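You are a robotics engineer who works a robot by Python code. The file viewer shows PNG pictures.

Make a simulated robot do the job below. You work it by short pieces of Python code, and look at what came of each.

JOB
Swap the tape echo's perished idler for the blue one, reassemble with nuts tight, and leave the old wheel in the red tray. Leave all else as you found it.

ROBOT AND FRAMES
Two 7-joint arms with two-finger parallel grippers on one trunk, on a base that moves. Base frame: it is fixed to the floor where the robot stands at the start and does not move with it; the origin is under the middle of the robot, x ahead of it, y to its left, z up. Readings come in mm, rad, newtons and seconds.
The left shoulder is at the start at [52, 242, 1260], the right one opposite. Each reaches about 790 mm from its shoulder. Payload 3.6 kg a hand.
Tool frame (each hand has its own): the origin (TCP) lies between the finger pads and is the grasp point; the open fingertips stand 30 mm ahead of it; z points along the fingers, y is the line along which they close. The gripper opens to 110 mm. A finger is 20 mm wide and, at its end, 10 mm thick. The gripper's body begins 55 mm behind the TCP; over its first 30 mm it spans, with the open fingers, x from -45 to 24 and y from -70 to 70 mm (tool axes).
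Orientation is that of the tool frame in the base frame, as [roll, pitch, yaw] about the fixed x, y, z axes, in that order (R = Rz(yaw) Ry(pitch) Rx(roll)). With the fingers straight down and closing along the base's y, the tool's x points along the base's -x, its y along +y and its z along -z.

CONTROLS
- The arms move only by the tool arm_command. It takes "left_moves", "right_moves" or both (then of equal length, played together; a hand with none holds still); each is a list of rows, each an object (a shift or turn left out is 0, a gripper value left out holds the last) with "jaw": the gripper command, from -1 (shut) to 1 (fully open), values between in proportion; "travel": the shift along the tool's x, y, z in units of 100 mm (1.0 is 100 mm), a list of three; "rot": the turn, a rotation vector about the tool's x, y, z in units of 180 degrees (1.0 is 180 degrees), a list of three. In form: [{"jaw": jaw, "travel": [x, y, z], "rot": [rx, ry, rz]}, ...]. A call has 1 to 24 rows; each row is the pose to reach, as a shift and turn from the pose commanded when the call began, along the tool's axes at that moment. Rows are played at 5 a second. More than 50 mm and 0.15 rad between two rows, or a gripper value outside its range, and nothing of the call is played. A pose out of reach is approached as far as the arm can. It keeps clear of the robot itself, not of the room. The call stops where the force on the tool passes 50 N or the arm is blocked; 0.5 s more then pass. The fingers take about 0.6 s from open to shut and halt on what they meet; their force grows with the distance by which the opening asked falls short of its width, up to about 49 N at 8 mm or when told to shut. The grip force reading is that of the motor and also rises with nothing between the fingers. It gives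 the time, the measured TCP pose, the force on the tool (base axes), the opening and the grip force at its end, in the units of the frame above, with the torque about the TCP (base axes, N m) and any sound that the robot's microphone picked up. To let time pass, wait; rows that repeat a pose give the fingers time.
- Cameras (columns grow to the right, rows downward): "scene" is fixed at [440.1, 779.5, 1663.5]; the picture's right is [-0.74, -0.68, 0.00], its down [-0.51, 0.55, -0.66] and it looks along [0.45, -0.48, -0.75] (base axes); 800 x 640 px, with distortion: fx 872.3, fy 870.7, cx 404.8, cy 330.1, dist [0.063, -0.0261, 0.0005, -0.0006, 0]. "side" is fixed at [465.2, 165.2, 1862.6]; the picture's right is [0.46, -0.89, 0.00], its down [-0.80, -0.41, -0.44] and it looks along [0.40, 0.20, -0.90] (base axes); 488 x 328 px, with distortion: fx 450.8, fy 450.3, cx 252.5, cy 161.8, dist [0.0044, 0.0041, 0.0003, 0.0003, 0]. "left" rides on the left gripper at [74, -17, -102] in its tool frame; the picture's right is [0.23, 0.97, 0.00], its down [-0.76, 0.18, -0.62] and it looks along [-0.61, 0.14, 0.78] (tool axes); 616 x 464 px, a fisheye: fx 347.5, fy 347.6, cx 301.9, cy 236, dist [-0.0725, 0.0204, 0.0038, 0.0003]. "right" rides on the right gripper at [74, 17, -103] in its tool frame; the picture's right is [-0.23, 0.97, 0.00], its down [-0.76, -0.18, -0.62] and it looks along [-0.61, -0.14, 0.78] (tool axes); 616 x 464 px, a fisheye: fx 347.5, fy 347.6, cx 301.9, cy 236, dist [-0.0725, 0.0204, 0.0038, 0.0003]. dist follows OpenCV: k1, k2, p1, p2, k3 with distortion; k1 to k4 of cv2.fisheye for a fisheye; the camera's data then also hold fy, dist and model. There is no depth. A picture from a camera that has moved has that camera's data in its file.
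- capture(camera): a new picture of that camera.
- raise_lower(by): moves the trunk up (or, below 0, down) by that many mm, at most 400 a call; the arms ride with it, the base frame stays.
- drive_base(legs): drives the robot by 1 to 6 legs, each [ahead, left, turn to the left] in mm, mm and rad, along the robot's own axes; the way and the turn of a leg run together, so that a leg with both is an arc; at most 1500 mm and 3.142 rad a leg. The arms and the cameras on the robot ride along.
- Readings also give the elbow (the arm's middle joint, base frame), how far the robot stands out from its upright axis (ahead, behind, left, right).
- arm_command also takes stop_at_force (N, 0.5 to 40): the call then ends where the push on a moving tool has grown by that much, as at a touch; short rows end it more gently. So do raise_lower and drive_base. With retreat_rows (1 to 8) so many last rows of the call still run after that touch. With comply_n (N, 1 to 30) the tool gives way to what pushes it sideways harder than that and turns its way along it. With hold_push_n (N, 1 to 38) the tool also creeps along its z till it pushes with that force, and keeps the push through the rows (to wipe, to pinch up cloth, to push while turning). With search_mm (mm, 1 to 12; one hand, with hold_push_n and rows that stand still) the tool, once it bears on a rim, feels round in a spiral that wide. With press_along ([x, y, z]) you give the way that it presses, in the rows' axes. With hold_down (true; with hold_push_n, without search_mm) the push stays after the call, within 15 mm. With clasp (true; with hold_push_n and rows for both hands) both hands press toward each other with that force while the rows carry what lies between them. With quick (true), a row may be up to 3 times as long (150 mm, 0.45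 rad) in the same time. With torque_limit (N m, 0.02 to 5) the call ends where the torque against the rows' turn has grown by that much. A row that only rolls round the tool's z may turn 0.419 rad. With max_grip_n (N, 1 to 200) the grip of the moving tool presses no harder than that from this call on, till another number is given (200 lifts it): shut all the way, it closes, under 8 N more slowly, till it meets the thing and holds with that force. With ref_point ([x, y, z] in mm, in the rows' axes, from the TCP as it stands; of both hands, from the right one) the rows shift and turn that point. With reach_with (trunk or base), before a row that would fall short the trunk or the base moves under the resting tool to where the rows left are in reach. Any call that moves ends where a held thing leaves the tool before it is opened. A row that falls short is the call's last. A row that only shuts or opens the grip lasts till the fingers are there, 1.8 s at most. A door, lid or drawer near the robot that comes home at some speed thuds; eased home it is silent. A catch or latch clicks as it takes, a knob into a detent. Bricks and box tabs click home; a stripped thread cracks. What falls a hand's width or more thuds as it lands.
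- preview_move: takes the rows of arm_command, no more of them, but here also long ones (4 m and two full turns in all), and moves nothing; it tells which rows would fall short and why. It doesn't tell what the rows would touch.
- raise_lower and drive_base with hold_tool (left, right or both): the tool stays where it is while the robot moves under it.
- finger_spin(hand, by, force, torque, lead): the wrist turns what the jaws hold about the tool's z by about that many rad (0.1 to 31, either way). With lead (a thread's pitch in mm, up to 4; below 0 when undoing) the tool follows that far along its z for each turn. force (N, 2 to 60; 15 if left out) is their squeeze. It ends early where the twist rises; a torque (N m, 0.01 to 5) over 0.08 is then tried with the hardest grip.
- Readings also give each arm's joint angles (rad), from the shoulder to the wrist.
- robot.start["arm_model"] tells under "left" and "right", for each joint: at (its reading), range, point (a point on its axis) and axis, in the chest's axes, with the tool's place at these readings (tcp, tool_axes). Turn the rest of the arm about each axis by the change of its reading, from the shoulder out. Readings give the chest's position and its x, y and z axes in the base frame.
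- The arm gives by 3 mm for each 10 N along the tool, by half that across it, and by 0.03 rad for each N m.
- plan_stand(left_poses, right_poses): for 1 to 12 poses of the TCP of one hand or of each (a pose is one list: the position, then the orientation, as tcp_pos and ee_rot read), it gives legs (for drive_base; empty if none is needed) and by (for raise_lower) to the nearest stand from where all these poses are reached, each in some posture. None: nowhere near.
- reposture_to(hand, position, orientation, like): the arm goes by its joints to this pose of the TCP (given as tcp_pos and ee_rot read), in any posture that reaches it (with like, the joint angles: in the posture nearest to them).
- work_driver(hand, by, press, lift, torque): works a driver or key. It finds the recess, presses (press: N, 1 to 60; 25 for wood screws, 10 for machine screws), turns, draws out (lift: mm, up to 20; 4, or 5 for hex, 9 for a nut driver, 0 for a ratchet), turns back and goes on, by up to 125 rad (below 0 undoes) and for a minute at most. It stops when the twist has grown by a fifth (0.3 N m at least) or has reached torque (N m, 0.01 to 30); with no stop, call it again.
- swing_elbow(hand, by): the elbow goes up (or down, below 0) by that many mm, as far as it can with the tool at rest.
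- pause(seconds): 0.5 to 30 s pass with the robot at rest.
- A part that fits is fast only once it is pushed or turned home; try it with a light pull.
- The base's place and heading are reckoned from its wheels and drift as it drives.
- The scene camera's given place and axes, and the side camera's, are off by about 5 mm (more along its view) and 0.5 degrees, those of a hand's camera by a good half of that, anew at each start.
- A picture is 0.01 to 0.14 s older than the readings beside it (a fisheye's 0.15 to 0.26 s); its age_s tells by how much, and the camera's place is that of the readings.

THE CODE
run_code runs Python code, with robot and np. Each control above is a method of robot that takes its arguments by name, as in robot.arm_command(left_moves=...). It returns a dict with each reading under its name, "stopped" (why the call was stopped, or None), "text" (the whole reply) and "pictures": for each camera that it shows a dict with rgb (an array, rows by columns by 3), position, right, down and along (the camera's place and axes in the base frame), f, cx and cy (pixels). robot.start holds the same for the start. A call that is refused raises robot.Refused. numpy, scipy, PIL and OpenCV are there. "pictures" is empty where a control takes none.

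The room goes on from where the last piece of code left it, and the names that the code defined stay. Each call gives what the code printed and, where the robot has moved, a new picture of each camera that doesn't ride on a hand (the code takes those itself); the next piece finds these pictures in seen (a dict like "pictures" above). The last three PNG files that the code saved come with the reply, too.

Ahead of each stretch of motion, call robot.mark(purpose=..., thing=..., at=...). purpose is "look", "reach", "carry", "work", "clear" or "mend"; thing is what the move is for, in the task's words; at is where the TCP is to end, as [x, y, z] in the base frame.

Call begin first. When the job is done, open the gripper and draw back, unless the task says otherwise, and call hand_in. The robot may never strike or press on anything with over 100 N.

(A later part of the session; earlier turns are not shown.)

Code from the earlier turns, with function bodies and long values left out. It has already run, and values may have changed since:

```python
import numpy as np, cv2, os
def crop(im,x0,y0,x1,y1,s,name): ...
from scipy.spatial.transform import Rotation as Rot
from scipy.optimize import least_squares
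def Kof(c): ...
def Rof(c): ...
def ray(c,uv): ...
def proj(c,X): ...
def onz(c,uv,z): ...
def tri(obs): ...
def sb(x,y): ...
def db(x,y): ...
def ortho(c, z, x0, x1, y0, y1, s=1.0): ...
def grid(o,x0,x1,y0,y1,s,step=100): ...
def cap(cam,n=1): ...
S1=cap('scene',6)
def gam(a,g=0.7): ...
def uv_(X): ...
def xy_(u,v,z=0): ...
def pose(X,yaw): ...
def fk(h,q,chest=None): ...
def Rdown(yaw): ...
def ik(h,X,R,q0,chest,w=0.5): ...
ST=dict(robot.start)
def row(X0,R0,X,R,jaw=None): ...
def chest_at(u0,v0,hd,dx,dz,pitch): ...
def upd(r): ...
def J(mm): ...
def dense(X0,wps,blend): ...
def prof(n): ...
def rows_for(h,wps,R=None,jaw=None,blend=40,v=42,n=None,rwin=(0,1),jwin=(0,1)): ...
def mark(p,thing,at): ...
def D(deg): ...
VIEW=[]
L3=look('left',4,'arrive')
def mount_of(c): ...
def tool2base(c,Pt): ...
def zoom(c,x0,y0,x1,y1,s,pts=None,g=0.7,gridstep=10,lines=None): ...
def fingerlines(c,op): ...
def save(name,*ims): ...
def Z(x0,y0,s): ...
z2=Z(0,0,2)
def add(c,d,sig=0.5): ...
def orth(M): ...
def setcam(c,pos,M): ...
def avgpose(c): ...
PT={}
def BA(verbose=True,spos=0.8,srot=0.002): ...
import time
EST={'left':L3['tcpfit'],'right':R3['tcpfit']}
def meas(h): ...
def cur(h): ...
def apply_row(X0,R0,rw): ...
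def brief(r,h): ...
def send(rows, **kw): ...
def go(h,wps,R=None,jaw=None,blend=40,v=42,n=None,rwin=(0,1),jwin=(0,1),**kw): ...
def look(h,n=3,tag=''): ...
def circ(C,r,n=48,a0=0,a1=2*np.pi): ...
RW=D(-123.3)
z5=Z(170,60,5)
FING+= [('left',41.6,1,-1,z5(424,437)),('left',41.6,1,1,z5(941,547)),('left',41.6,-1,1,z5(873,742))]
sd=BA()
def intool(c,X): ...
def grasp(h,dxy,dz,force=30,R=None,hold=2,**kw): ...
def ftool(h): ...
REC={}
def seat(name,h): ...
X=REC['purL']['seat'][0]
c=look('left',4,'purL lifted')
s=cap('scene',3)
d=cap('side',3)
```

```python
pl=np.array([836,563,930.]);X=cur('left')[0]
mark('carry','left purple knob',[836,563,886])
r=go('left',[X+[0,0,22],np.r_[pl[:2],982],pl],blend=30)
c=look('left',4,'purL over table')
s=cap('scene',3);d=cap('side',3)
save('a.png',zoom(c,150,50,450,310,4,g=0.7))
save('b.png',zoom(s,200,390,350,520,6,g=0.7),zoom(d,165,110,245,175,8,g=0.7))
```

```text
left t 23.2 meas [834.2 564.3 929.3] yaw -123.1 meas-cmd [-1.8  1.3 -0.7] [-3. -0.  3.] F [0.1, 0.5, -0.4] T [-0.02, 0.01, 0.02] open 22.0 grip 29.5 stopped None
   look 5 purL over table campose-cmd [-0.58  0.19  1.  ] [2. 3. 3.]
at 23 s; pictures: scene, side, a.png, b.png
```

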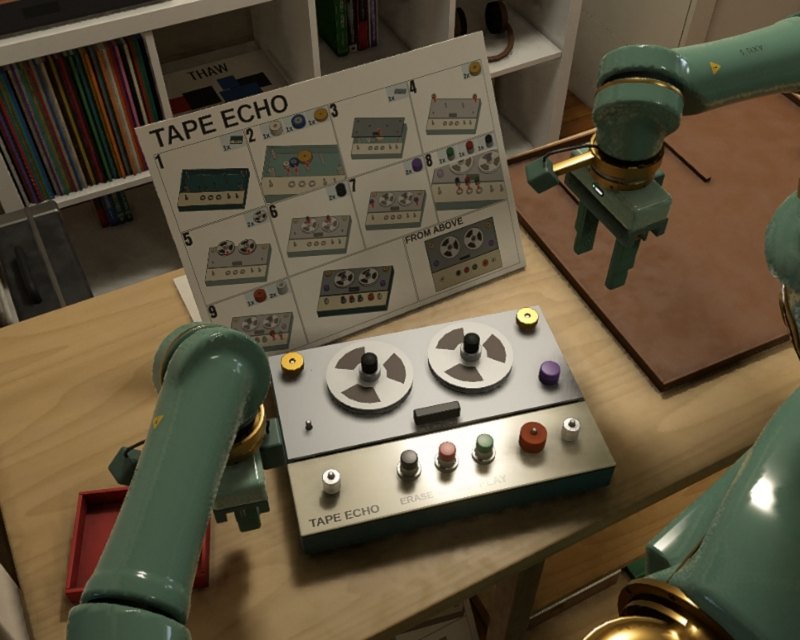

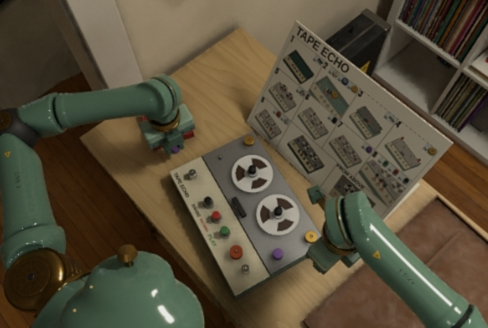

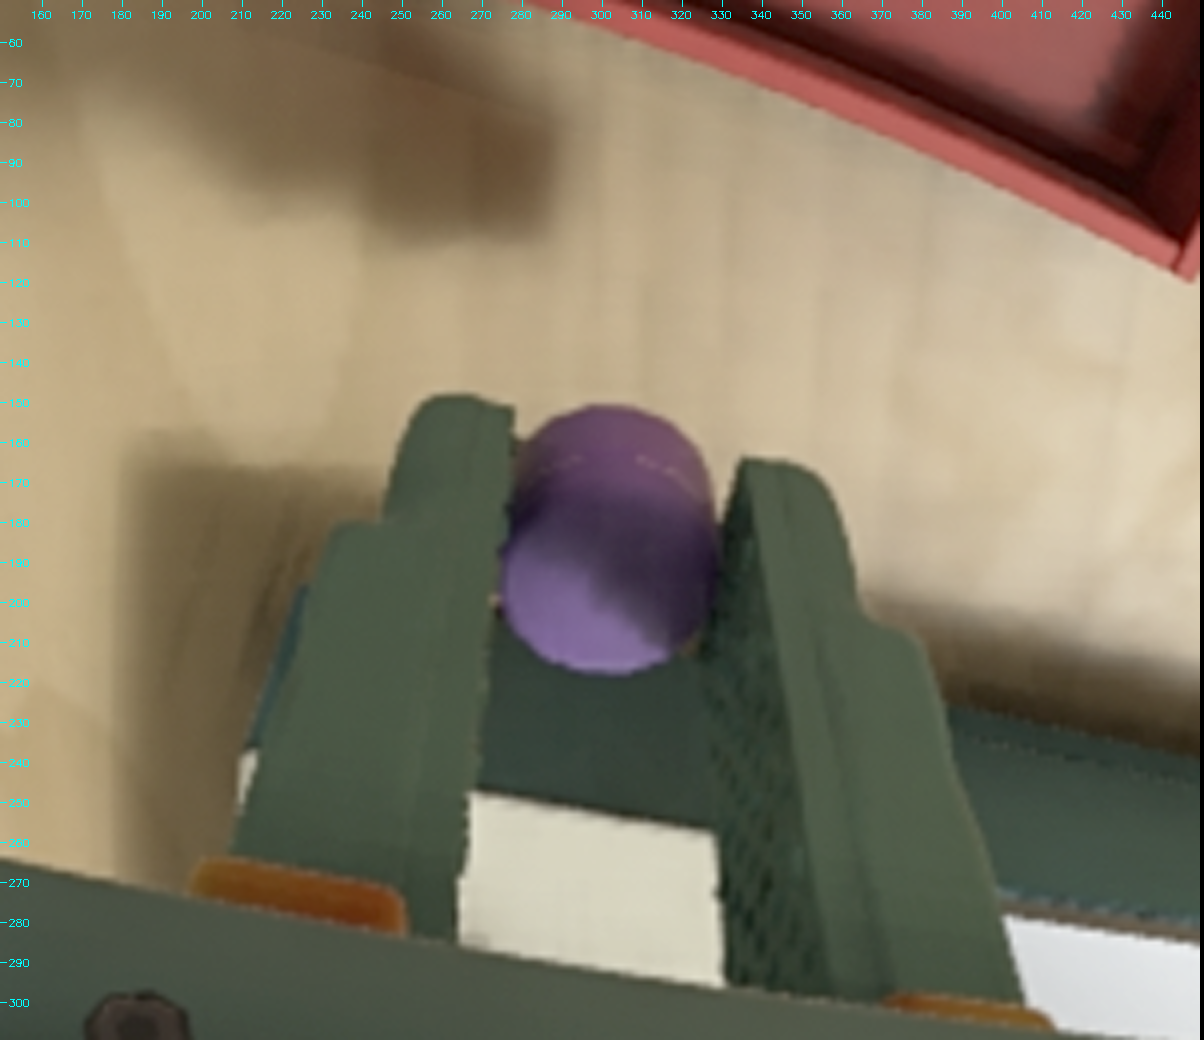

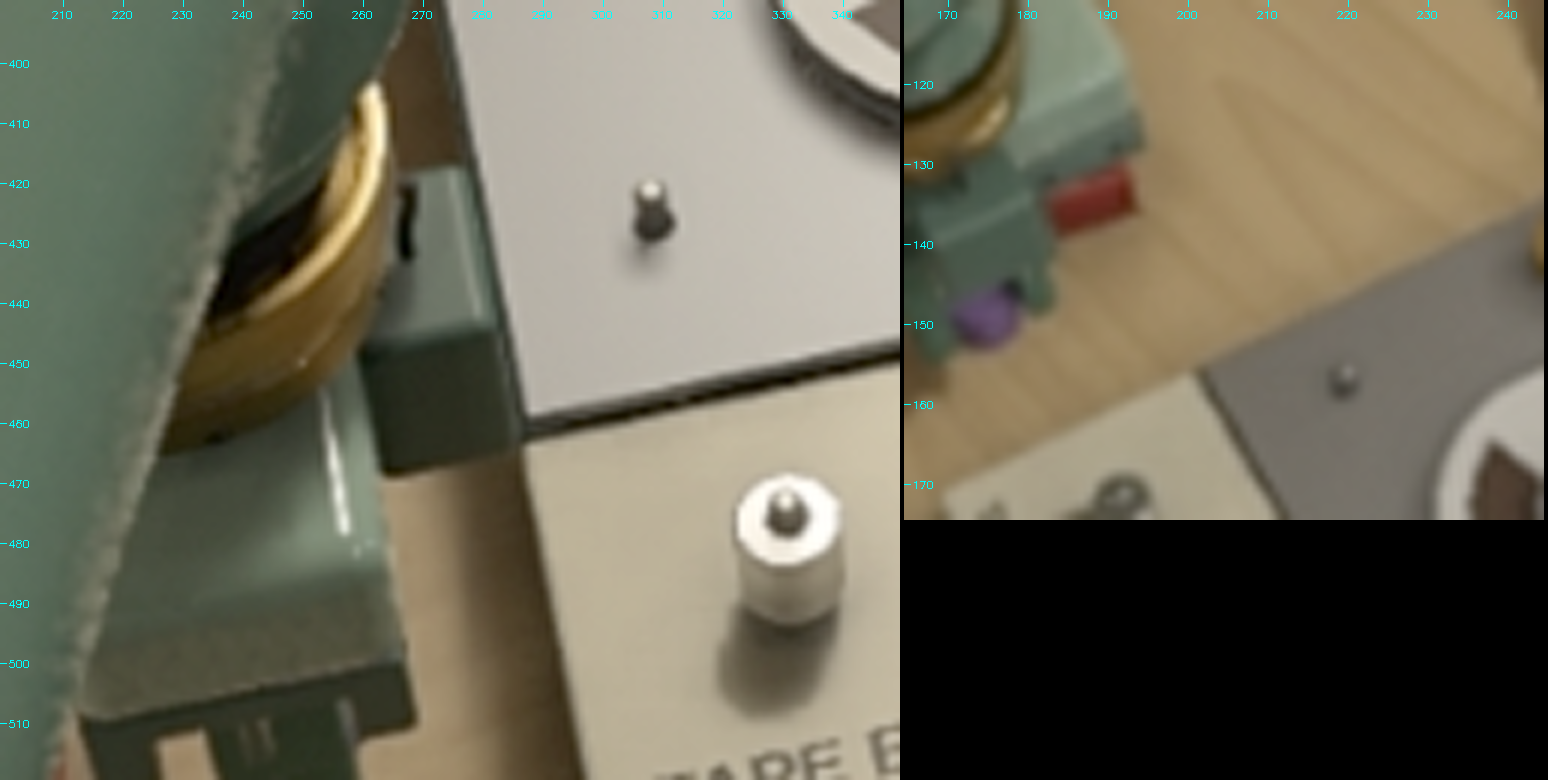

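```python
def touch(h,depth,step=1.2,force=3,**kw):
    X0,R0=cur(h);n=int(np.ceil(depth/step))
    return send({h:[row(X0,R0,X0-[0,0,depth*(i+1)/n],R0) for i in range(n)]},stop_at_force=force,**kw)
r=go('left',[[836,563,890]],v=20)
before=cur('left')
r=touch('left',9);print(r['text'])
c=look('left',3,'purL on table')
```

```text
left t 24.4 meas [835.  564.6 889.8] yaw -123.1 meas-cmd [-1.   1.6 -0.2] [-1. -1.  3.] F [0.0, 0.1, 0.7] T [0.01, -0.02, 0.0] open 22.0 grip 29.2 stopped None
left t 26.8 meas [835.9 564.1 883.5] yaw -123.1 meas-cmd [0. 0. 0.] [0. 0. 0.] F [0.4, 0.3, -0.8] T [0.0, -0.02, -0.01] open 22.0 grip 28.4 stopped stopped in row 8 (left hand): the force on the tool changed by as much as was asked; the commanded pose now lies on the row's line, as far along as the tool got
   >> stopped in row 8 (left hand): the force on the tool changed by as much as was asked; the commanded pose now lies on the row's line, as far along as the tool got
t: 26.8
left_tcp_pos: [835.9, 564.1, 883.5]
left_ee_rot: [3.14, 0.002, 0.993]
left_ft_force: [0.4, 0.3, -0.8]
left_torque: [0.0, -0.02, -0.01]
left_opening: 22.0
left_grip_force: 28.4
left_joint angles: [1.756, 1.094, -1.525, 1.923, 2.152, -1.908, -0.572]
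left_elbow: [647.0, 784.9, 1076.1]
right_tcp_pos: [733.5, 131.1, 1020.7]
right_ee_rot: [-3.138, 0.002, 1.198]
right_ft_force: [0.8, -1.0, -0.8]
right_torque: [0.02, -0.03, 0.0]
right_opening: 50.0
right_grip_force: 0.0
right_joint angles: [2.171, 0.632, -1.569, 1.967, -1.904, 2.033, -0.661]
right_elbow: [609.4, -126.2, 1177.1]
left joints allow a turn about the tool's z of: [2.967, -3.665]
trunk travel left (down, up): [-203.0, 560.0]
robot x, y, heading: [306.2, 320.9, -0.136]
stands out: [555.0, 307.0, 572.0, 462.0]
chest position: [393.8, 308.0, 1089.6]
chest axes: [[0.9602, -0.1286, -0.2481], [0.1327, 0.9912, -0.0001], [0.246, -0.0329, 0.9687]]
stopped in row 8 (left hand): the force on the tool changed by as much as was asked; the commanded pose now lies on the row's line, as far along as the tool got
   look 6 purL on table campose-cmd [-1.39 -0.82  1.18] [ 4.  3. -1.]
at 27 s; pictures: scene, side
```

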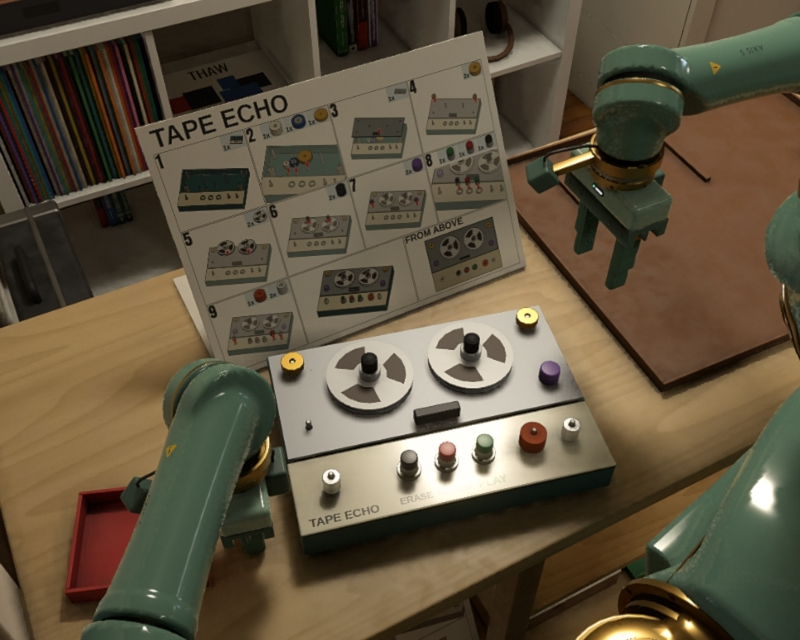

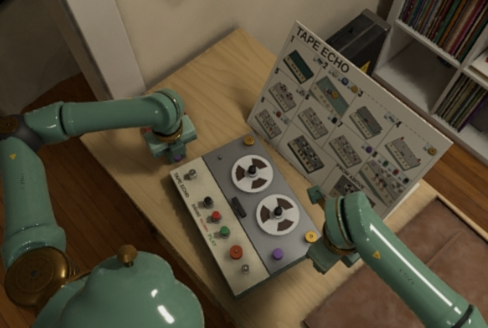

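```python
EST['left']=(np.array([836,563,883.7]),before[1])
def send(rows,**kw):
    r=upd(robot.arm_command(**{h+'_moves':v for h,v in rows.items()},**kw))
    for h,v in rows.items():
        X0,R0=EST[h]
        if any(k in kw for k in('hold_push_n','comply_n')): EST[h]=meas(h)
        elif r['stopped']:
            ps=[(X0,R0)]+[apply_row(X0,R0,w) for w in v];Xm,Rm=meas(h);best=None
            for (a,Ra),(b_,Rb) in zip(ps[:-1],ps[1:]):
                rv=Rot.from_matrix(Ra.T@Rb).as_rotvec()
                for t in np.linspace(0,1,41):
                    Xt=a+(b_-a)*t;Rt=Ra@Rot.from_rotvec(rv*t).as_matrix()
                    e=np.sum((Xt-Xm)**2)+(200*Rot.from_matrix(Rt.T@Rm).magnitude())**2
                    if best is None or e<best[0]: best=(e,Xt,Rt)
            EST[h]=(best[1],best[2])
        else: EST[h]=apply_row(X0,R0,v[-1])
        brief(r,h)
    return r
def leave_rows(h,op,wps,R=None,jaw=None,**kw):
    X0,R0=cur(h)
    return [row(X0,R0,X0,R0,J(op))]+rows_for(h,wps,R,jaw,**kw)
def park(name,h): REC[name]['park']=(cur(h)[0].copy(),cur(h)[1].copy());REC[name]['parkview']=VIEW[-1]
park('purL','left')
hov=np.r_[PT['capL'][:2],981]
mark('reach','left reel cap',hov-[0,0,26])
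r=send({'left':leave_rows('left',38,[[836,563,990],np.r_[hov[:2],995],hov],RW,blend=45)})
c=look('left',4,'capL hover')
save('a.png',zoom(c,170,60,450,300,5,g=0.8,lines=[proj(c['cal'],circ(PT['capL'],8))]))
crop(gam(c['rgb'],.8),0,0,616,464,2,'b.png')
```

```text
left t 29.7 meas [858.2 366.5 980.1] yaw -123.0 meas-cmd [-1.31  1.82 -0.9 ] [2. 2. 4.] F [0.4, 0.4, 0.2] T [-0.03, -0.01, 0.02] open 37.9 grip 0.0 stopped None
   look 7 capL hover campose-cmd [-2.24  1.67  0.69] [3. 3. 2.]
at 30 s; pictures: scene, side, a.png, b.png
```

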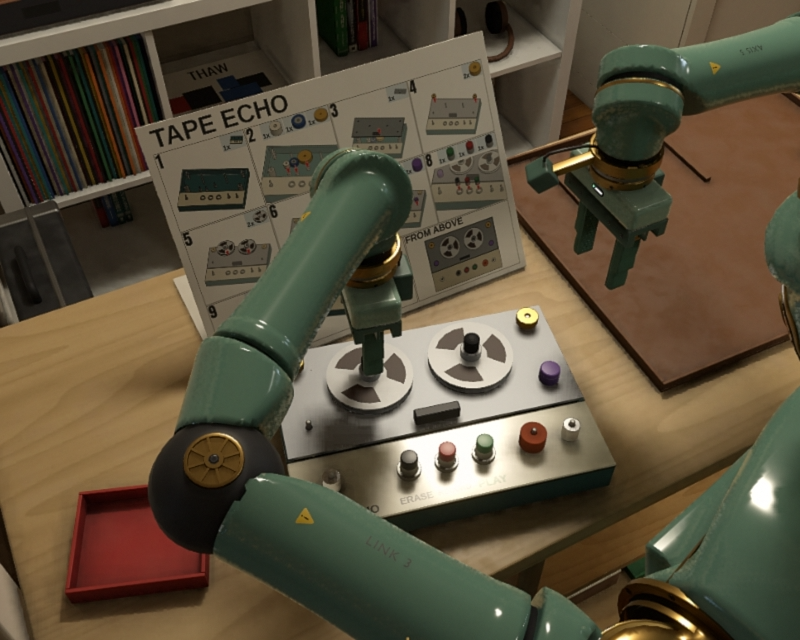

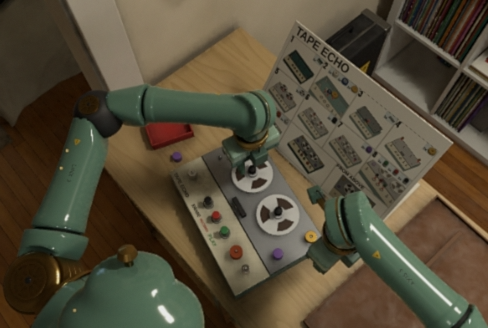

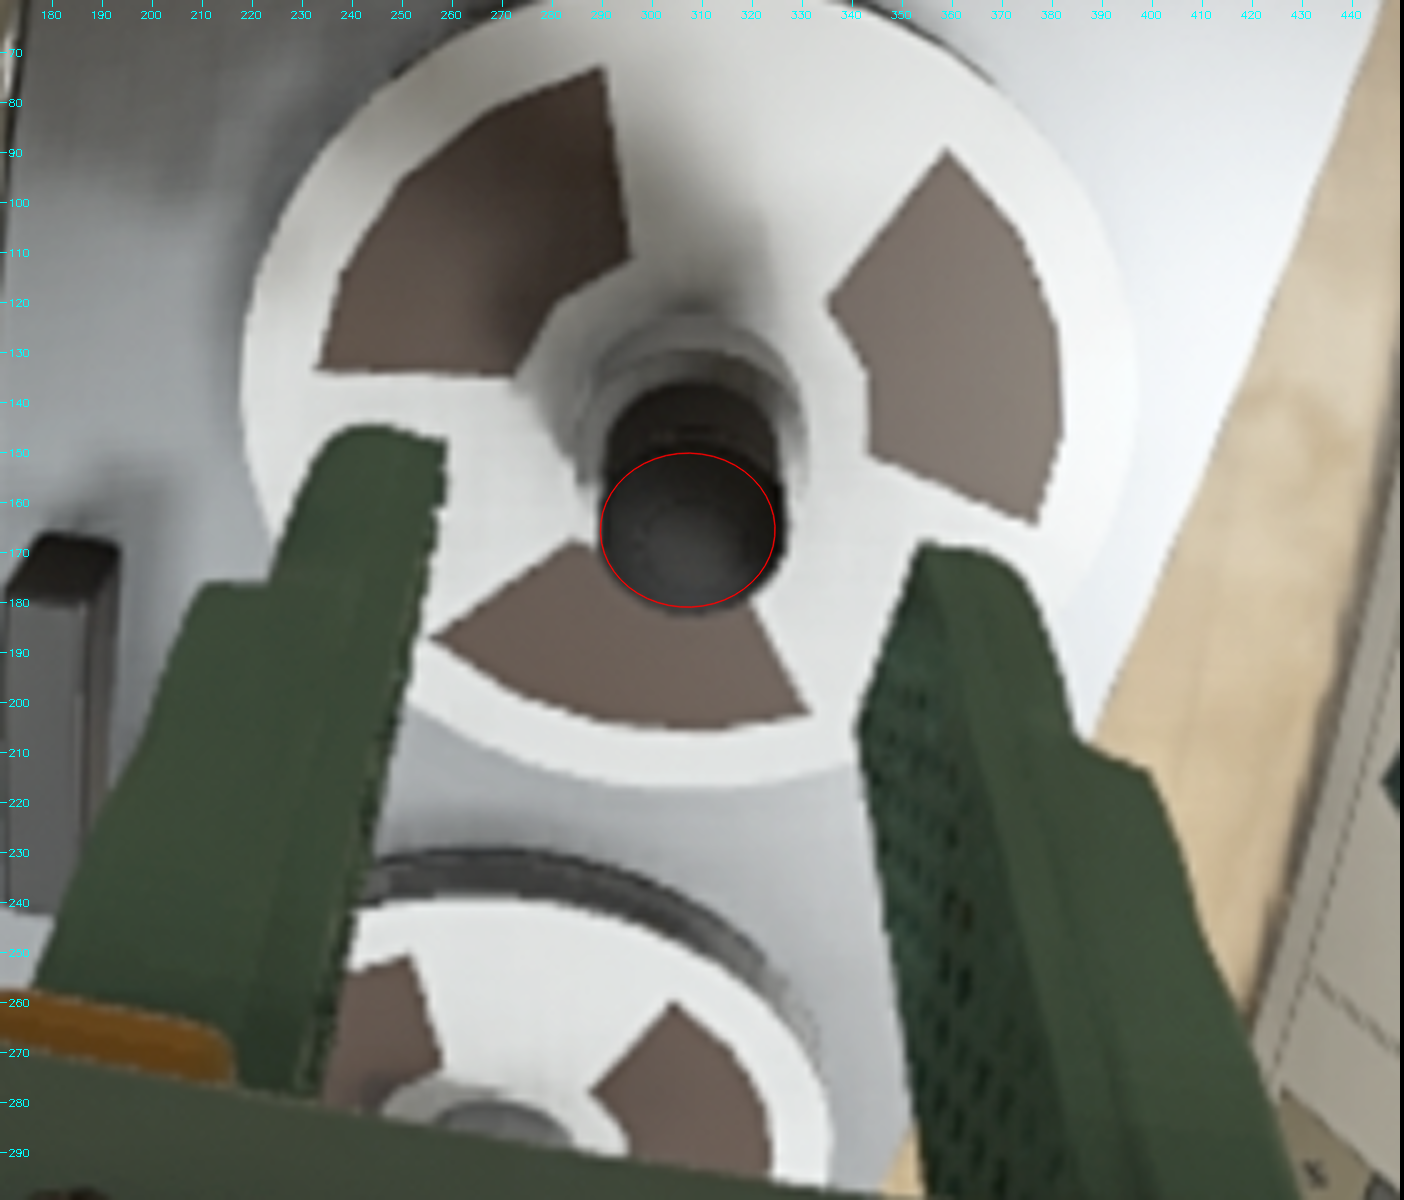

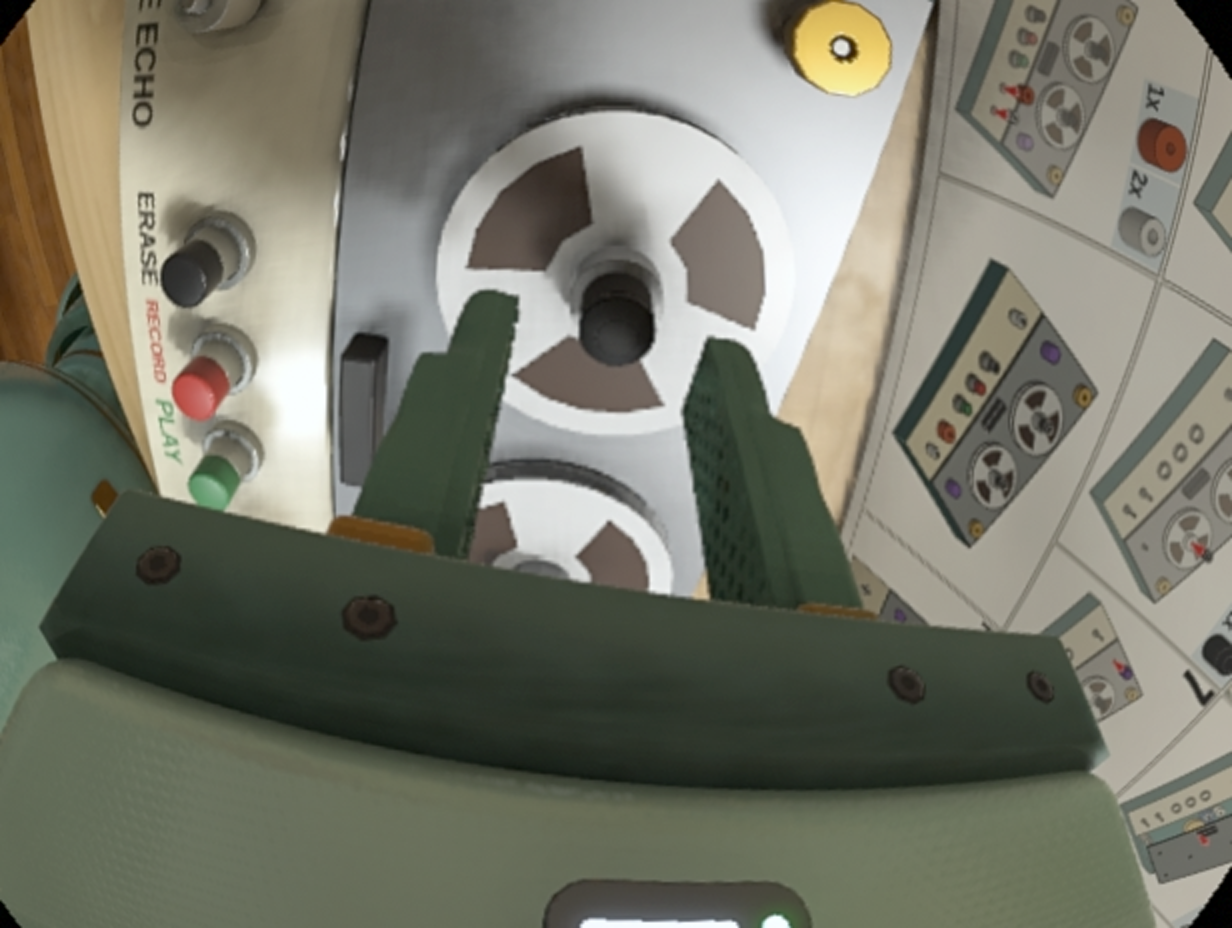

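```python
def proj(c,X):
    X=np.array(X,float); one=X.ndim==1
    M=c['M'] if 'M' in c else Rof(c)
    Y=(X.reshape(-1,3)-c['position'])@M.T;k=c['dist']
    if c['model']=='fisheye':
        r=np.hypot(Y[:,0],Y[:,1]); th=np.arctan2(r,Y[:,2])
        td=th*(1+k[0]*th**2+k[1]*th**4+k[2]*th**6+k[3]*th**8)
        s=td/np.maximum(r,1e-9); x,y=s*Y[:,0],s*Y[:,1]
    else:
        a,b_=Y[:,0]/Y[:,2],Y[:,1]/Y[:,2];r2=a*a+b_*b_;g=1+k[0]*r2+k[1]*r2*r2+k[4]*r2**3
        x=a*g+2*k[2]*a*b_+k[3]*(r2+2*a*a);y=b_*g+k[2]*(r2+2*b_*b_)+2*k[3]*a*b_
    uv=np.stack([c['f']*x+c['cx'],c['fy']*y+c['cy']],1)
    return uv[0] if one else uv
def setcam(c,pos,M):
    d={k:c[k] for k in('f','fy','cx','cy','dist','model')};d.update(position=pos,right=M[0],down=M[1],along=M[2],rgb=c['rgb'],M=M);return d
add(c,{k:z5(*p) for k,p in dict(capL=(692,530),w1=(604,66),w2=(316,370),w3=(430,637),w4=(1039,524),hBL=(88,603),hbFL=(38,532)).items()})
add(c,dict(nutL=z2(842,48)))
FING+= [('left',37.9,1,-1,z5(447,440)),('left',37.9,1,1,z5(922,542)),('left',37.9,-1,1,z5(855,733))]
t0=time.time();sd=BA();print(time.time()-t0)
for k in ['purL','nutL','capL','dFL','pFL','w1','purR','nutR','shBL']: print(k,PT[k],sd[k])
print(c['tcpfit'][0],intool(c,PT['capL']),Rot.from_matrix(c['tcpfit'][1]@RW.T).as_rotvec()*1000)
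C=PT['capL'][:2];zf=PT['w1'][2]
def stack(cam,C,spec): return [proj(cam,circ(np.r_[C,z],r)) for z,r in spec]
spec=[(PT['capL'][2],8.3),(921.5,8.3),(921,11),(zf,11),(zf,45)]
save('a.png',zoom(c,265,105,350,195,9,g=0.8,lines=stack(c['fit'],C,spec)),zoom(S1,345,345,395,395,14,g=.8,lines=stack(S1['fit'],C,spec)))
save('b.png',zoom(L3,310,195,440,305,8,g=.8,lines=stack(L3['fit'],C,spec+[(903,45)])))
```

```text
cost 50.63092084543722 mounts [-4.82  0.79  2.68 -3.96  1.58 -0.22 -3.19  0.76  0.72  0.8  -1.21 -1.61] sd [0.62 0.53 0.88 3.73 3.25 2.13 0.74 0.61 0.94 4.44 3.61 2.7 ] fing [-0.1   1.15 -0.05]
[ 0.02  0.24 -0.85 -0.34  0.5   0.29 -0.74  1.57  0.15  0.68  0.13  1.15  0.55  1.14 -0.66 -1.49  0.85 -0.53 -0.94 -1.12  0.31  0.26  0.12 -0.24  0.3  -1.41
  0.15  0.46 -0.21 -0.22 -0.01 -0.41]
S [-10.75  -4.41   7.95   5.58   0.43  -0.82] rms 0.34 []
D [-1.35 -6.02  3.36 -1.92  1.42  3.5 ] rms 0.43 [('dBR', [-0.2, -1.3])]
arrive [-0.03  0.55 -0.36 -0.33 -0.44  0.5 ] rms 0.32 []
arrive [-0.04  0.52  0.47  0.02 -0.15 -0.25] rms 0.31 []
purL hover [ 0.38 -1.41 -0.61  0.96  0.11 -0.55] rms 0.34 []
capL hover [-0.2   0.14  0.37  0.1   0.25  0.52] rms 0.15 []
4.302968502044678
purL [863.93 454.2  917.3 ] [0.53 0.71 1.25]
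nutL [934.28 411.92 914.89] [0.66 0.73 1.29]
capL [859.71 364.61 937.32] [0.53 0.8  1.29]
dFL [850.89 497.01 900.86] [0.56 0.69 1.27]
pFL [779.07 545.13 895.37] [0.67 0.77 1.24]
w1 [865.2  404.26 911.66] [0.52 0.68 1.22]
purR [715.96 228.29 917.3 ] [0.81 0.92 1.25]
nutR [782.73 181.31 914.9 ] [0.78 0.98 1.29]
shBL [1010.33  457.46  854.11] [2.01 1.23 2.92]
[857.54 366.56 981.27] [-0.48  3.05 43.93] [2.57 2.63 3.51]
at 30 s; pictures: a.png, b.png
```

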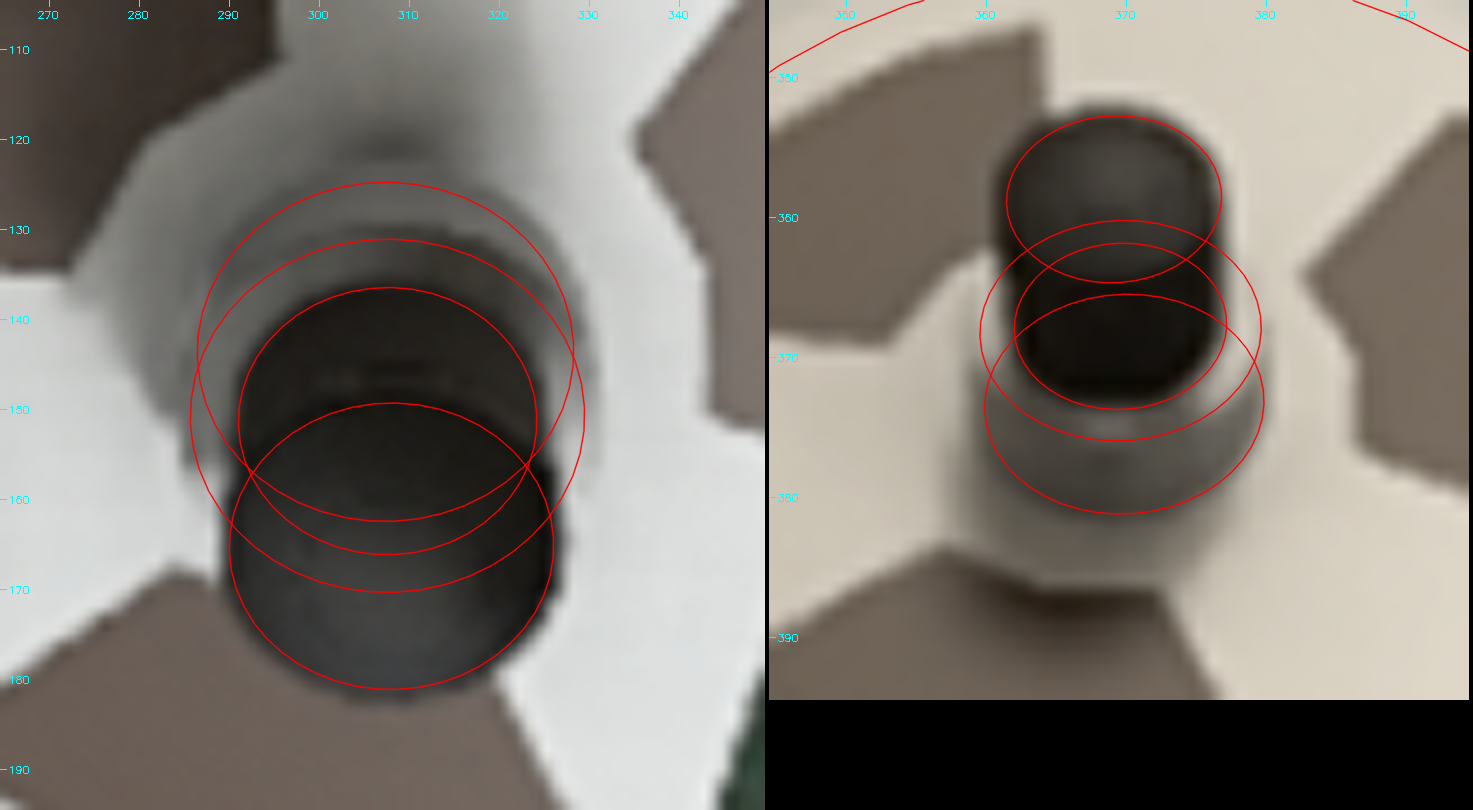

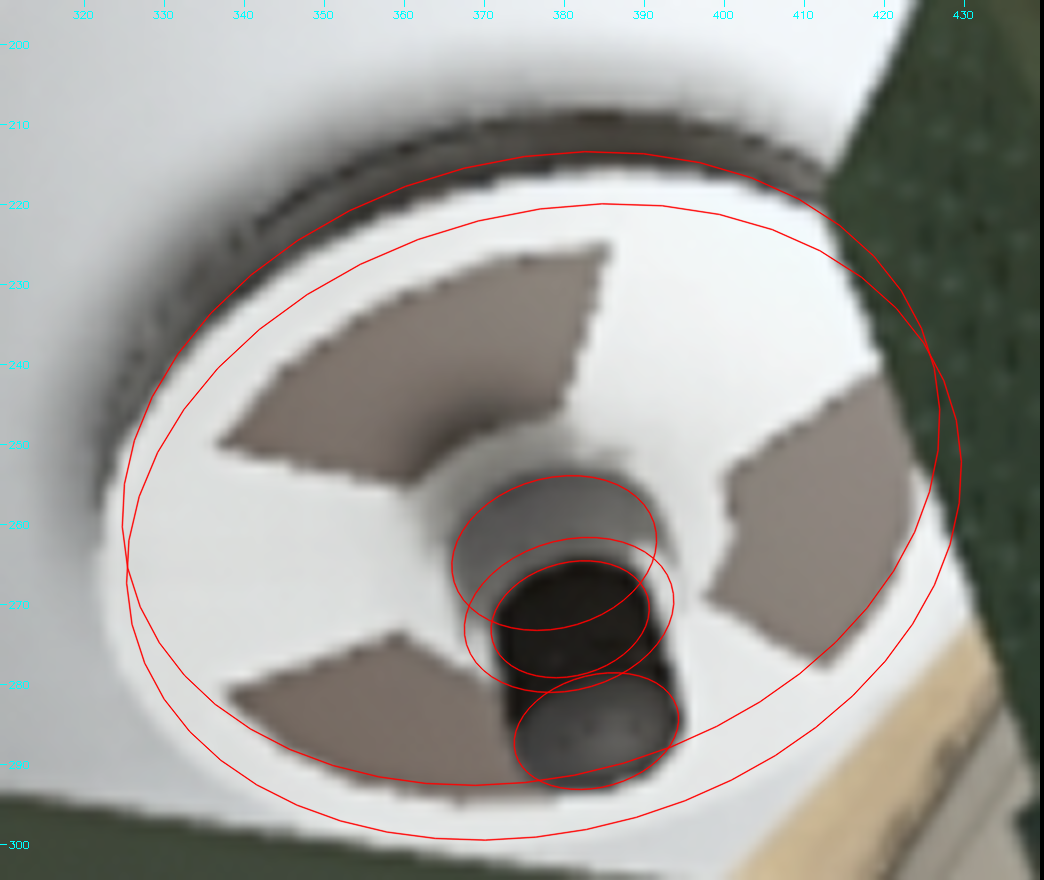

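```python
r=grasp('left',(-0.4,3.05),26.5);print(ftool('left'))
c=look('left',4,'capL grip')
save('a.png',zoom(c,210,110,400,300,5,g=0.7))
```

```text
left t 31.7 meas [859.8 365.5 952. ] yaw -123.2 meas-cmd [-2.04  2.83 -2.5 ] [-1. -3.  1.] F [-0.3, 1.7, -0.4] T [0.0, 0.0, 0.01] open 16.8 grip 28.0 stopped None
(array([ 1.26, -1.18,  0.4 ]), array([ 0.  ,  0.  , -0.01]))
   look 8 capL grip campose-cmd [-1.45  1.2  -0.49] [ 1. -1.  2.]
at 32 s; pictures: scene, side, a.png
```

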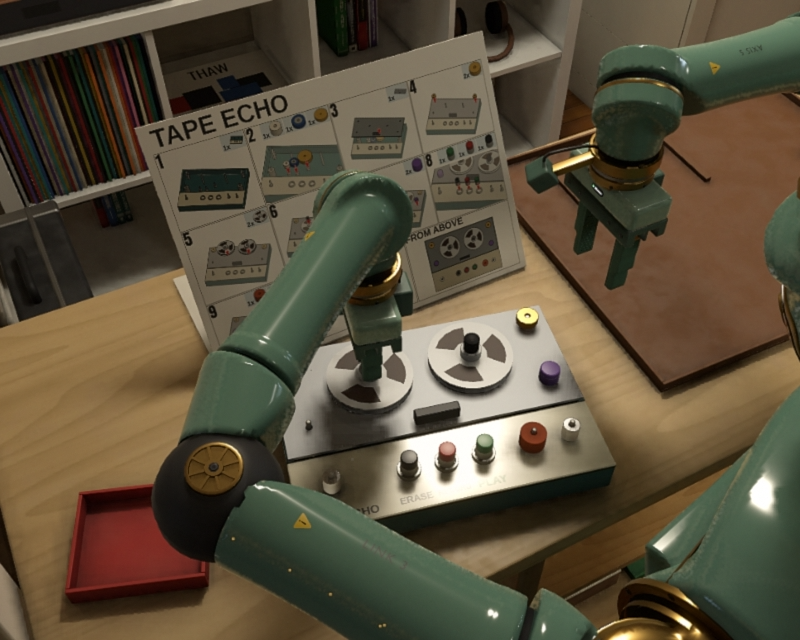

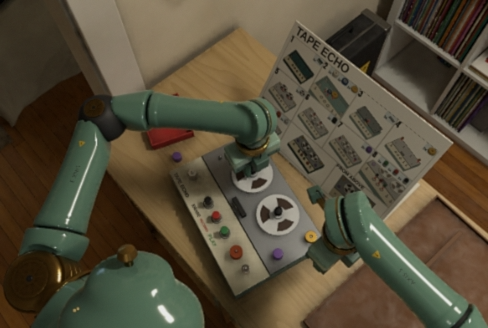

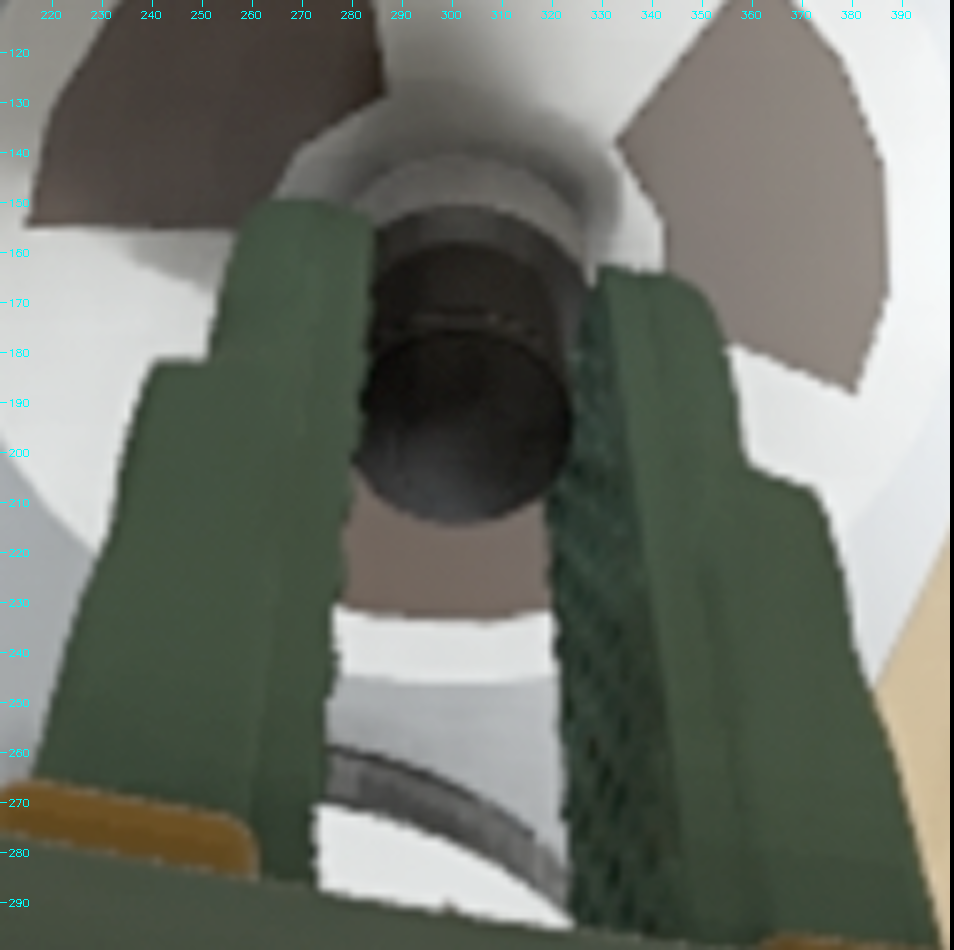

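```python
def pull(name,h,thing,up=28,force=22):
    seat(name,h);X=REC[name]['seat'][0]
    mark('work',thing,X+[0,0,up])
    r=go(h,[X+[0,0,1],X+[0,0,up]],blend=0.5,v=10,stop_at_force=force)
    c=look(h,4,name+' lifted');REC[name]['upview']=c;REC[name]['up']=cur(h)
    return r,c
r,c=pull('capL','left','left reel cap')
save('a.png',zoom(c,210,70,400,260,5,g=0.7))
```

```text
left t 33.4 meas [861.1 365.7 981.5] yaw -123.2 meas-cmd [-0.7   2.78 -1.  ] [-2. -4.  1.] F [0.1, -0.1, -0.9] T [0.0, -0.02, 0.01] open 16.8 grip 27.1 stopped None
   >> heard: pop
   look 9 capL lifted campose-cmd [-0.75  0.79  0.77] [-0. -2.  2.]
at 33 s; pictures: scene, side, a.png
```

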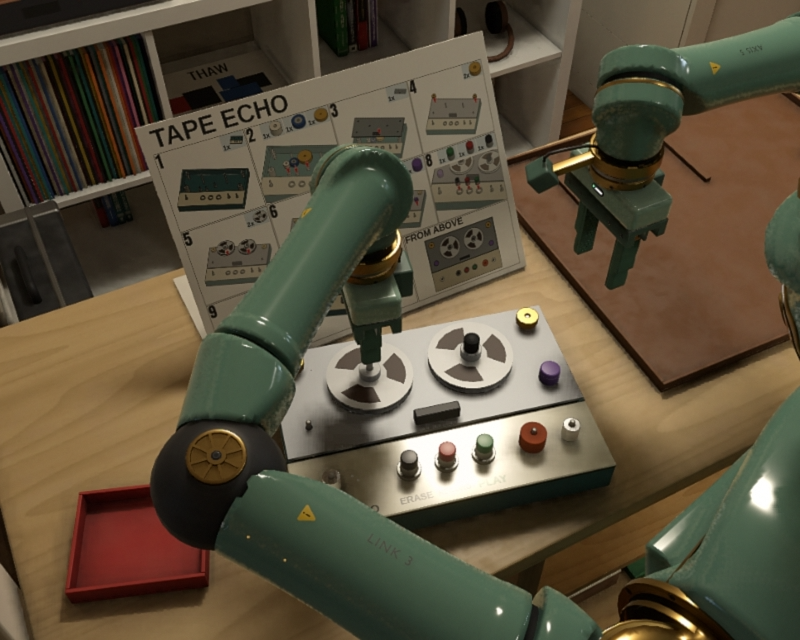

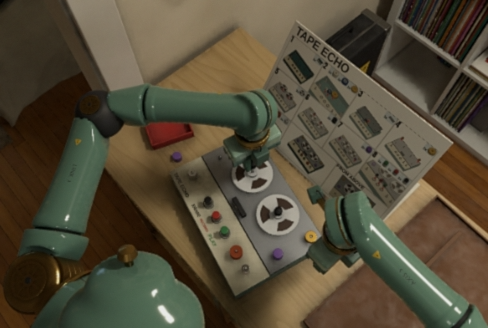

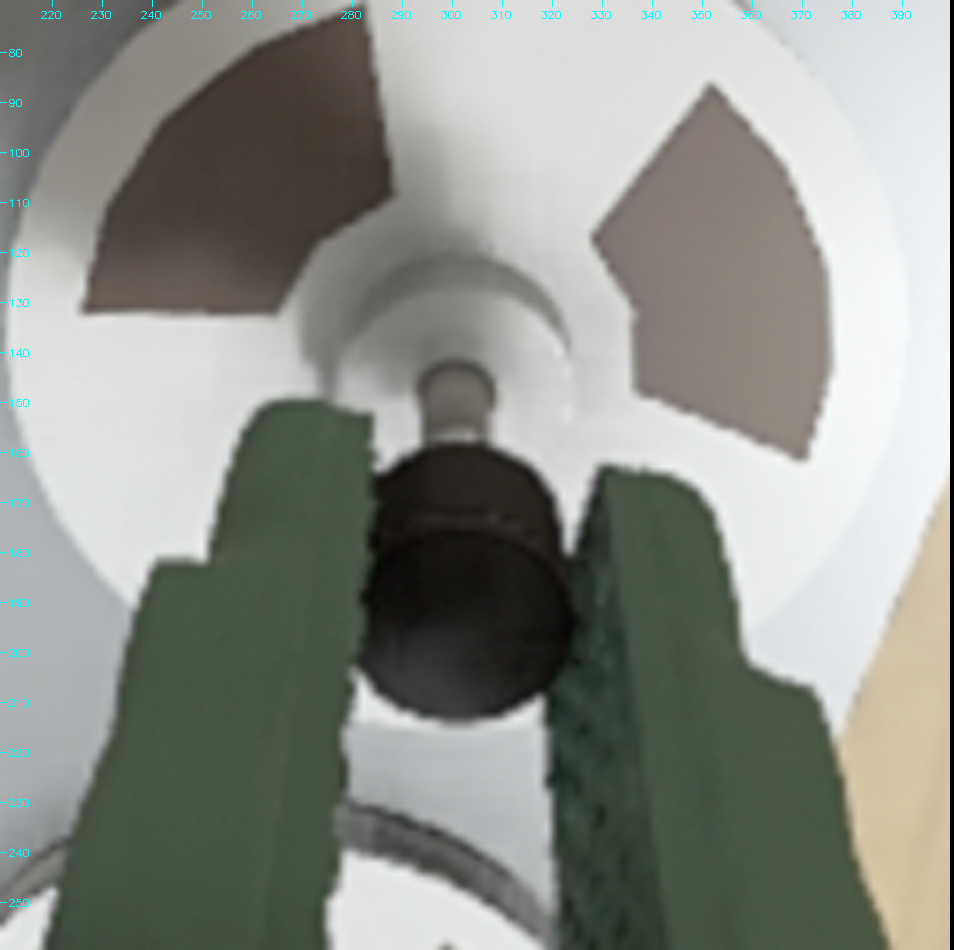

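```python
def carry_rows(h,wps,R=None,soft=4,**kw):
    X0,R0=cur(h);R=R0 if R is None else R
    end=np.array(wps[-1],float)
    rows=rows_for(h,list(wps[:-1])+[end+[0,0,soft]],R,**kw)
    return rows+[row(X0,R0,end+[0,0,soft*0.4],R),row(X0,R0,end,R)]
pl=np.array([790,603,882.8]);X=cur('left')[0]
mark('carry','left reel cap',pl)
r=send({'left':carry_rows('left',[np.r_[pl[:2],X[2]],pl],blend=50)})
c=look('left',3,'capL on table')
save('a.png',zoom(c,150,50,450,310,3,g=0.7))
```

```text
left t 36.3 meas [789.5 606.4 882.5] yaw -123.2 meas-cmd [-0.5  3.4 -0.3] [-3. -3.  1.] F [0.5, 1.1, 1.4] T [-0.04, 0.0, -0.02] open 16.8 grip 27.3 stopped None
   look 10 capL on table campose-cmd [-1.36  1.96 -0.46] [ 2. -1.  3.]
at 36 s; pictures: scene, side, a.png
```

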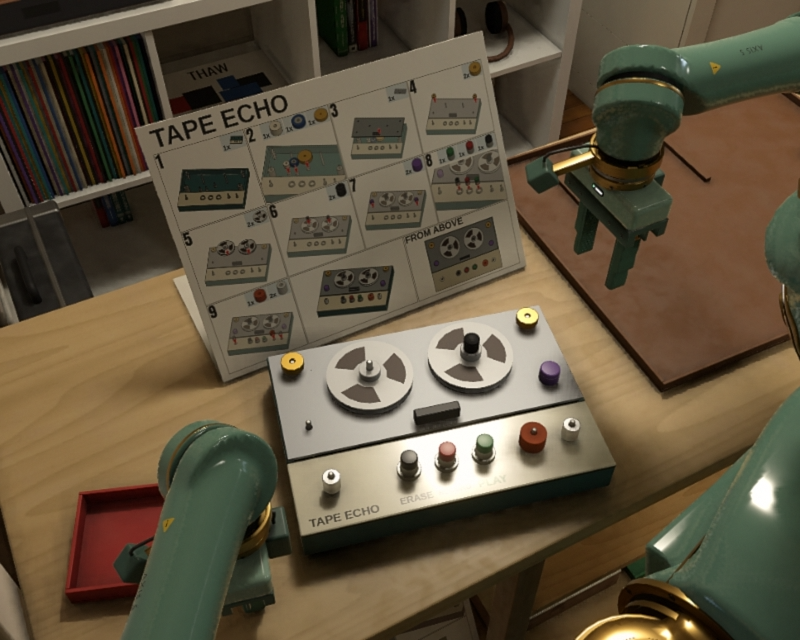

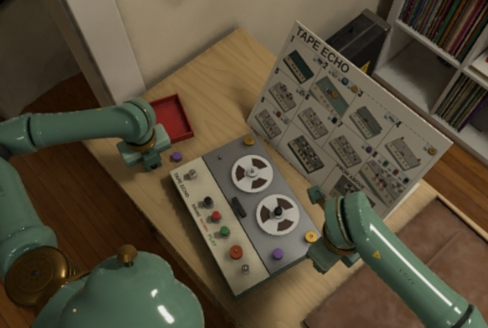

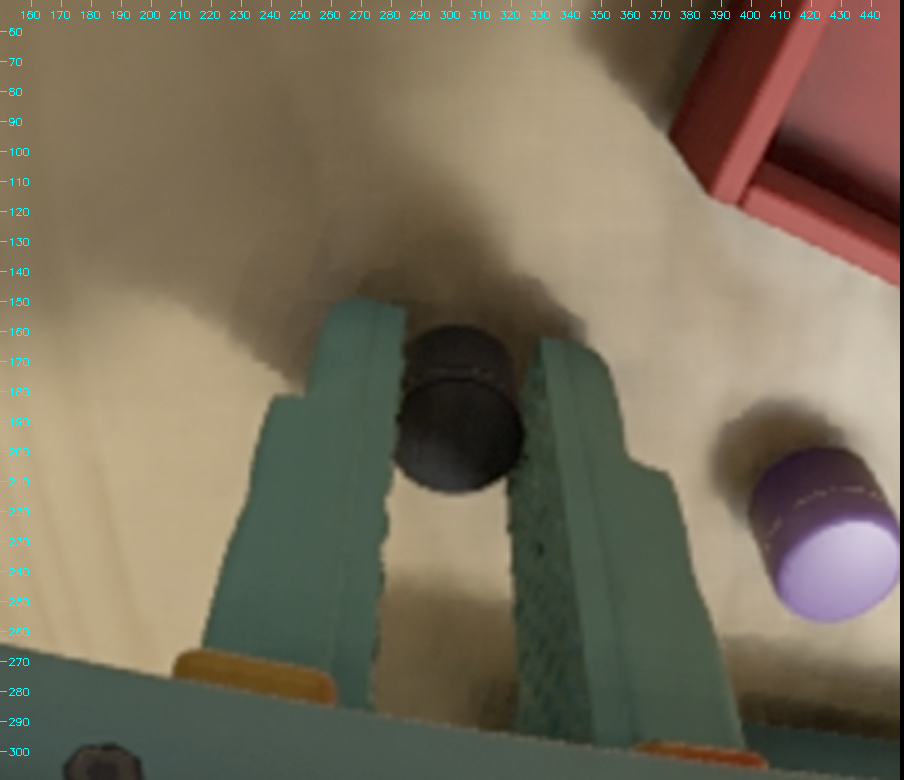

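```python
from scipy.ndimage import map_coordinates, gaussian_filter
def edges(cam,C,r,arcs=((0,360),),w=3.0,step=6,pol=0,chan=None,minG=1.5):
    img=cam['rgb'].astype(np.float32)
    img=gaussian_filter(img,(0.6,0.6,0))
    if chan is not None: img=(img@np.array(chan,np.float32))[...,None]
    a=np.radians(np.concatenate([np.arange(a0,a1,step) for a0,a1 in arcs]))
    d=np.c_[np.cos(a),np.sin(a),0*a];t=np.c_[-np.sin(a),np.cos(a),0*a]
    p=proj(cam,C+r*d);tt=proj(cam,C+r*d+0.1*t)-p;oo=proj(cam,C+(r+.1)*d)-p
    n=np.c_[tt[:,1],-tt[:,0]];n/=np.linalg.norm(n,axis=1)[:,None];n*=np.sign((n*oo).sum(1))[:,None]
    s=np.arange(-w,w+.01,0.25);Q=p[:,None,:]+s[None,:,None]*n[:,None,:]
    pr=np.stack([map_coordinates(img[...,k],[Q[...,1],Q[...,0]],order=3,mode='nearest') for k in range(img.shape[2])],-1)
    g=np.gradient(pr,0.25,axis=1)
    G=np.linalg.norm(g,axis=2) if pol==0 else pol*g.sum(2)
    i=G.argmax(1);ok=(i>0)&(i<len(s)-1)&(G.max(1)>minG)&(p[:,0]>3)&(p[:,1]>3)&(p[:,0]<img.shape[1]-4)&(p[:,1]<img.shape[0]-4)
    i=np.clip(i,1,len(s)-2);k=np.arange(len(a));g0,g1,g2=G[k,i-1],G[k,i],G[k,i+1]
    off=s[i]+0.25*np.clip((g0-g2)/(2*(g0-2*g1+g2)-1e-9),-1,1)
    return d[ok],(p+off[:,None]*n)[ok],n[ok]
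def fitcyl(cam,C,spec,free='xy',w=(4,2.5,1.5),verbose=True,**kw):
    # spec: list of (dz, r, arcs[,pol]); free: subset of x y z r
    x=np.r_[np.array(C,float),0.];fi=['xyzr'.index(k) for k in free]
    for ww in w:
        E=[edges(cam,x[:3]+[0,0,sp[0]],sp[1]+x[3],sp[2],ww,pol=(sp[3] if len(sp)>3 else 0),**kw) for sp in spec]
        def f(v):
            y=x.copy();y[fi]=v
            return np.concatenate([((proj(cam,y[:3]+[0,0,sp[0]]+(sp[1]+y[3])*d)-q)*n).sum(1) for sp,(d,q,n) in zip(spec,E) if len(d)])
        s=least_squares(f,x[fi],loss='cauchy',f_scale=0.4);x[fi]=s.x
    if verbose: print('   fit',x,'n',len(s.fun),'med %.2f'%np.median(np.abs(s.fun)))
    lines=[proj(cam,circ(x[:3]+[0,0,sp[0]],sp[1]+x[3])) for sp in spec]
    return x,np.vstack([e[1] for e in E]),lines
park('capL','left')
Xs=REC['capL']['seat'][0];gp=np.r_[Xs[:2],944.0]
mark('reach','left reel',gp)
r=send({'left':leave_rows('left',34,[[790,603,990],np.r_[gp[:2],990],gp],RW,jaw=42,jwin=(0.2,1),blend=40)})
c=look('left',4,'reelL pre')
x,e,l=fitcyl(c['tool'],[0,0,32.3],[(0,48,((-70,70),(150,200)))],'xyz')
save('a.png',zoom(c,170,50,450,300,4,g=0.9,pts=e,lines=l+stack(c['tool'],x[:2],[(x[2],12),(x[2]-10,12)])))
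```

```text
left t 39.5 meas [861.3 363.5 943.6] yaw -123.2 meas-cmd [-0.5   0.58 -0.4 ] [-2. -2.  1.] F [-0.7, 0.6, 0.2] T [0.03, 0.01, 0.01] open 42.5 grip 0.0 stopped None
   look 11 reelL pre campose-cmd [-1.58 -0.15  1.82] [1. 1. 3.]
   fit [ 2.13 -1.81 29.27  0.  ] n 25 med 0.29
at 39 s; pictures: scene, side, a.png
```

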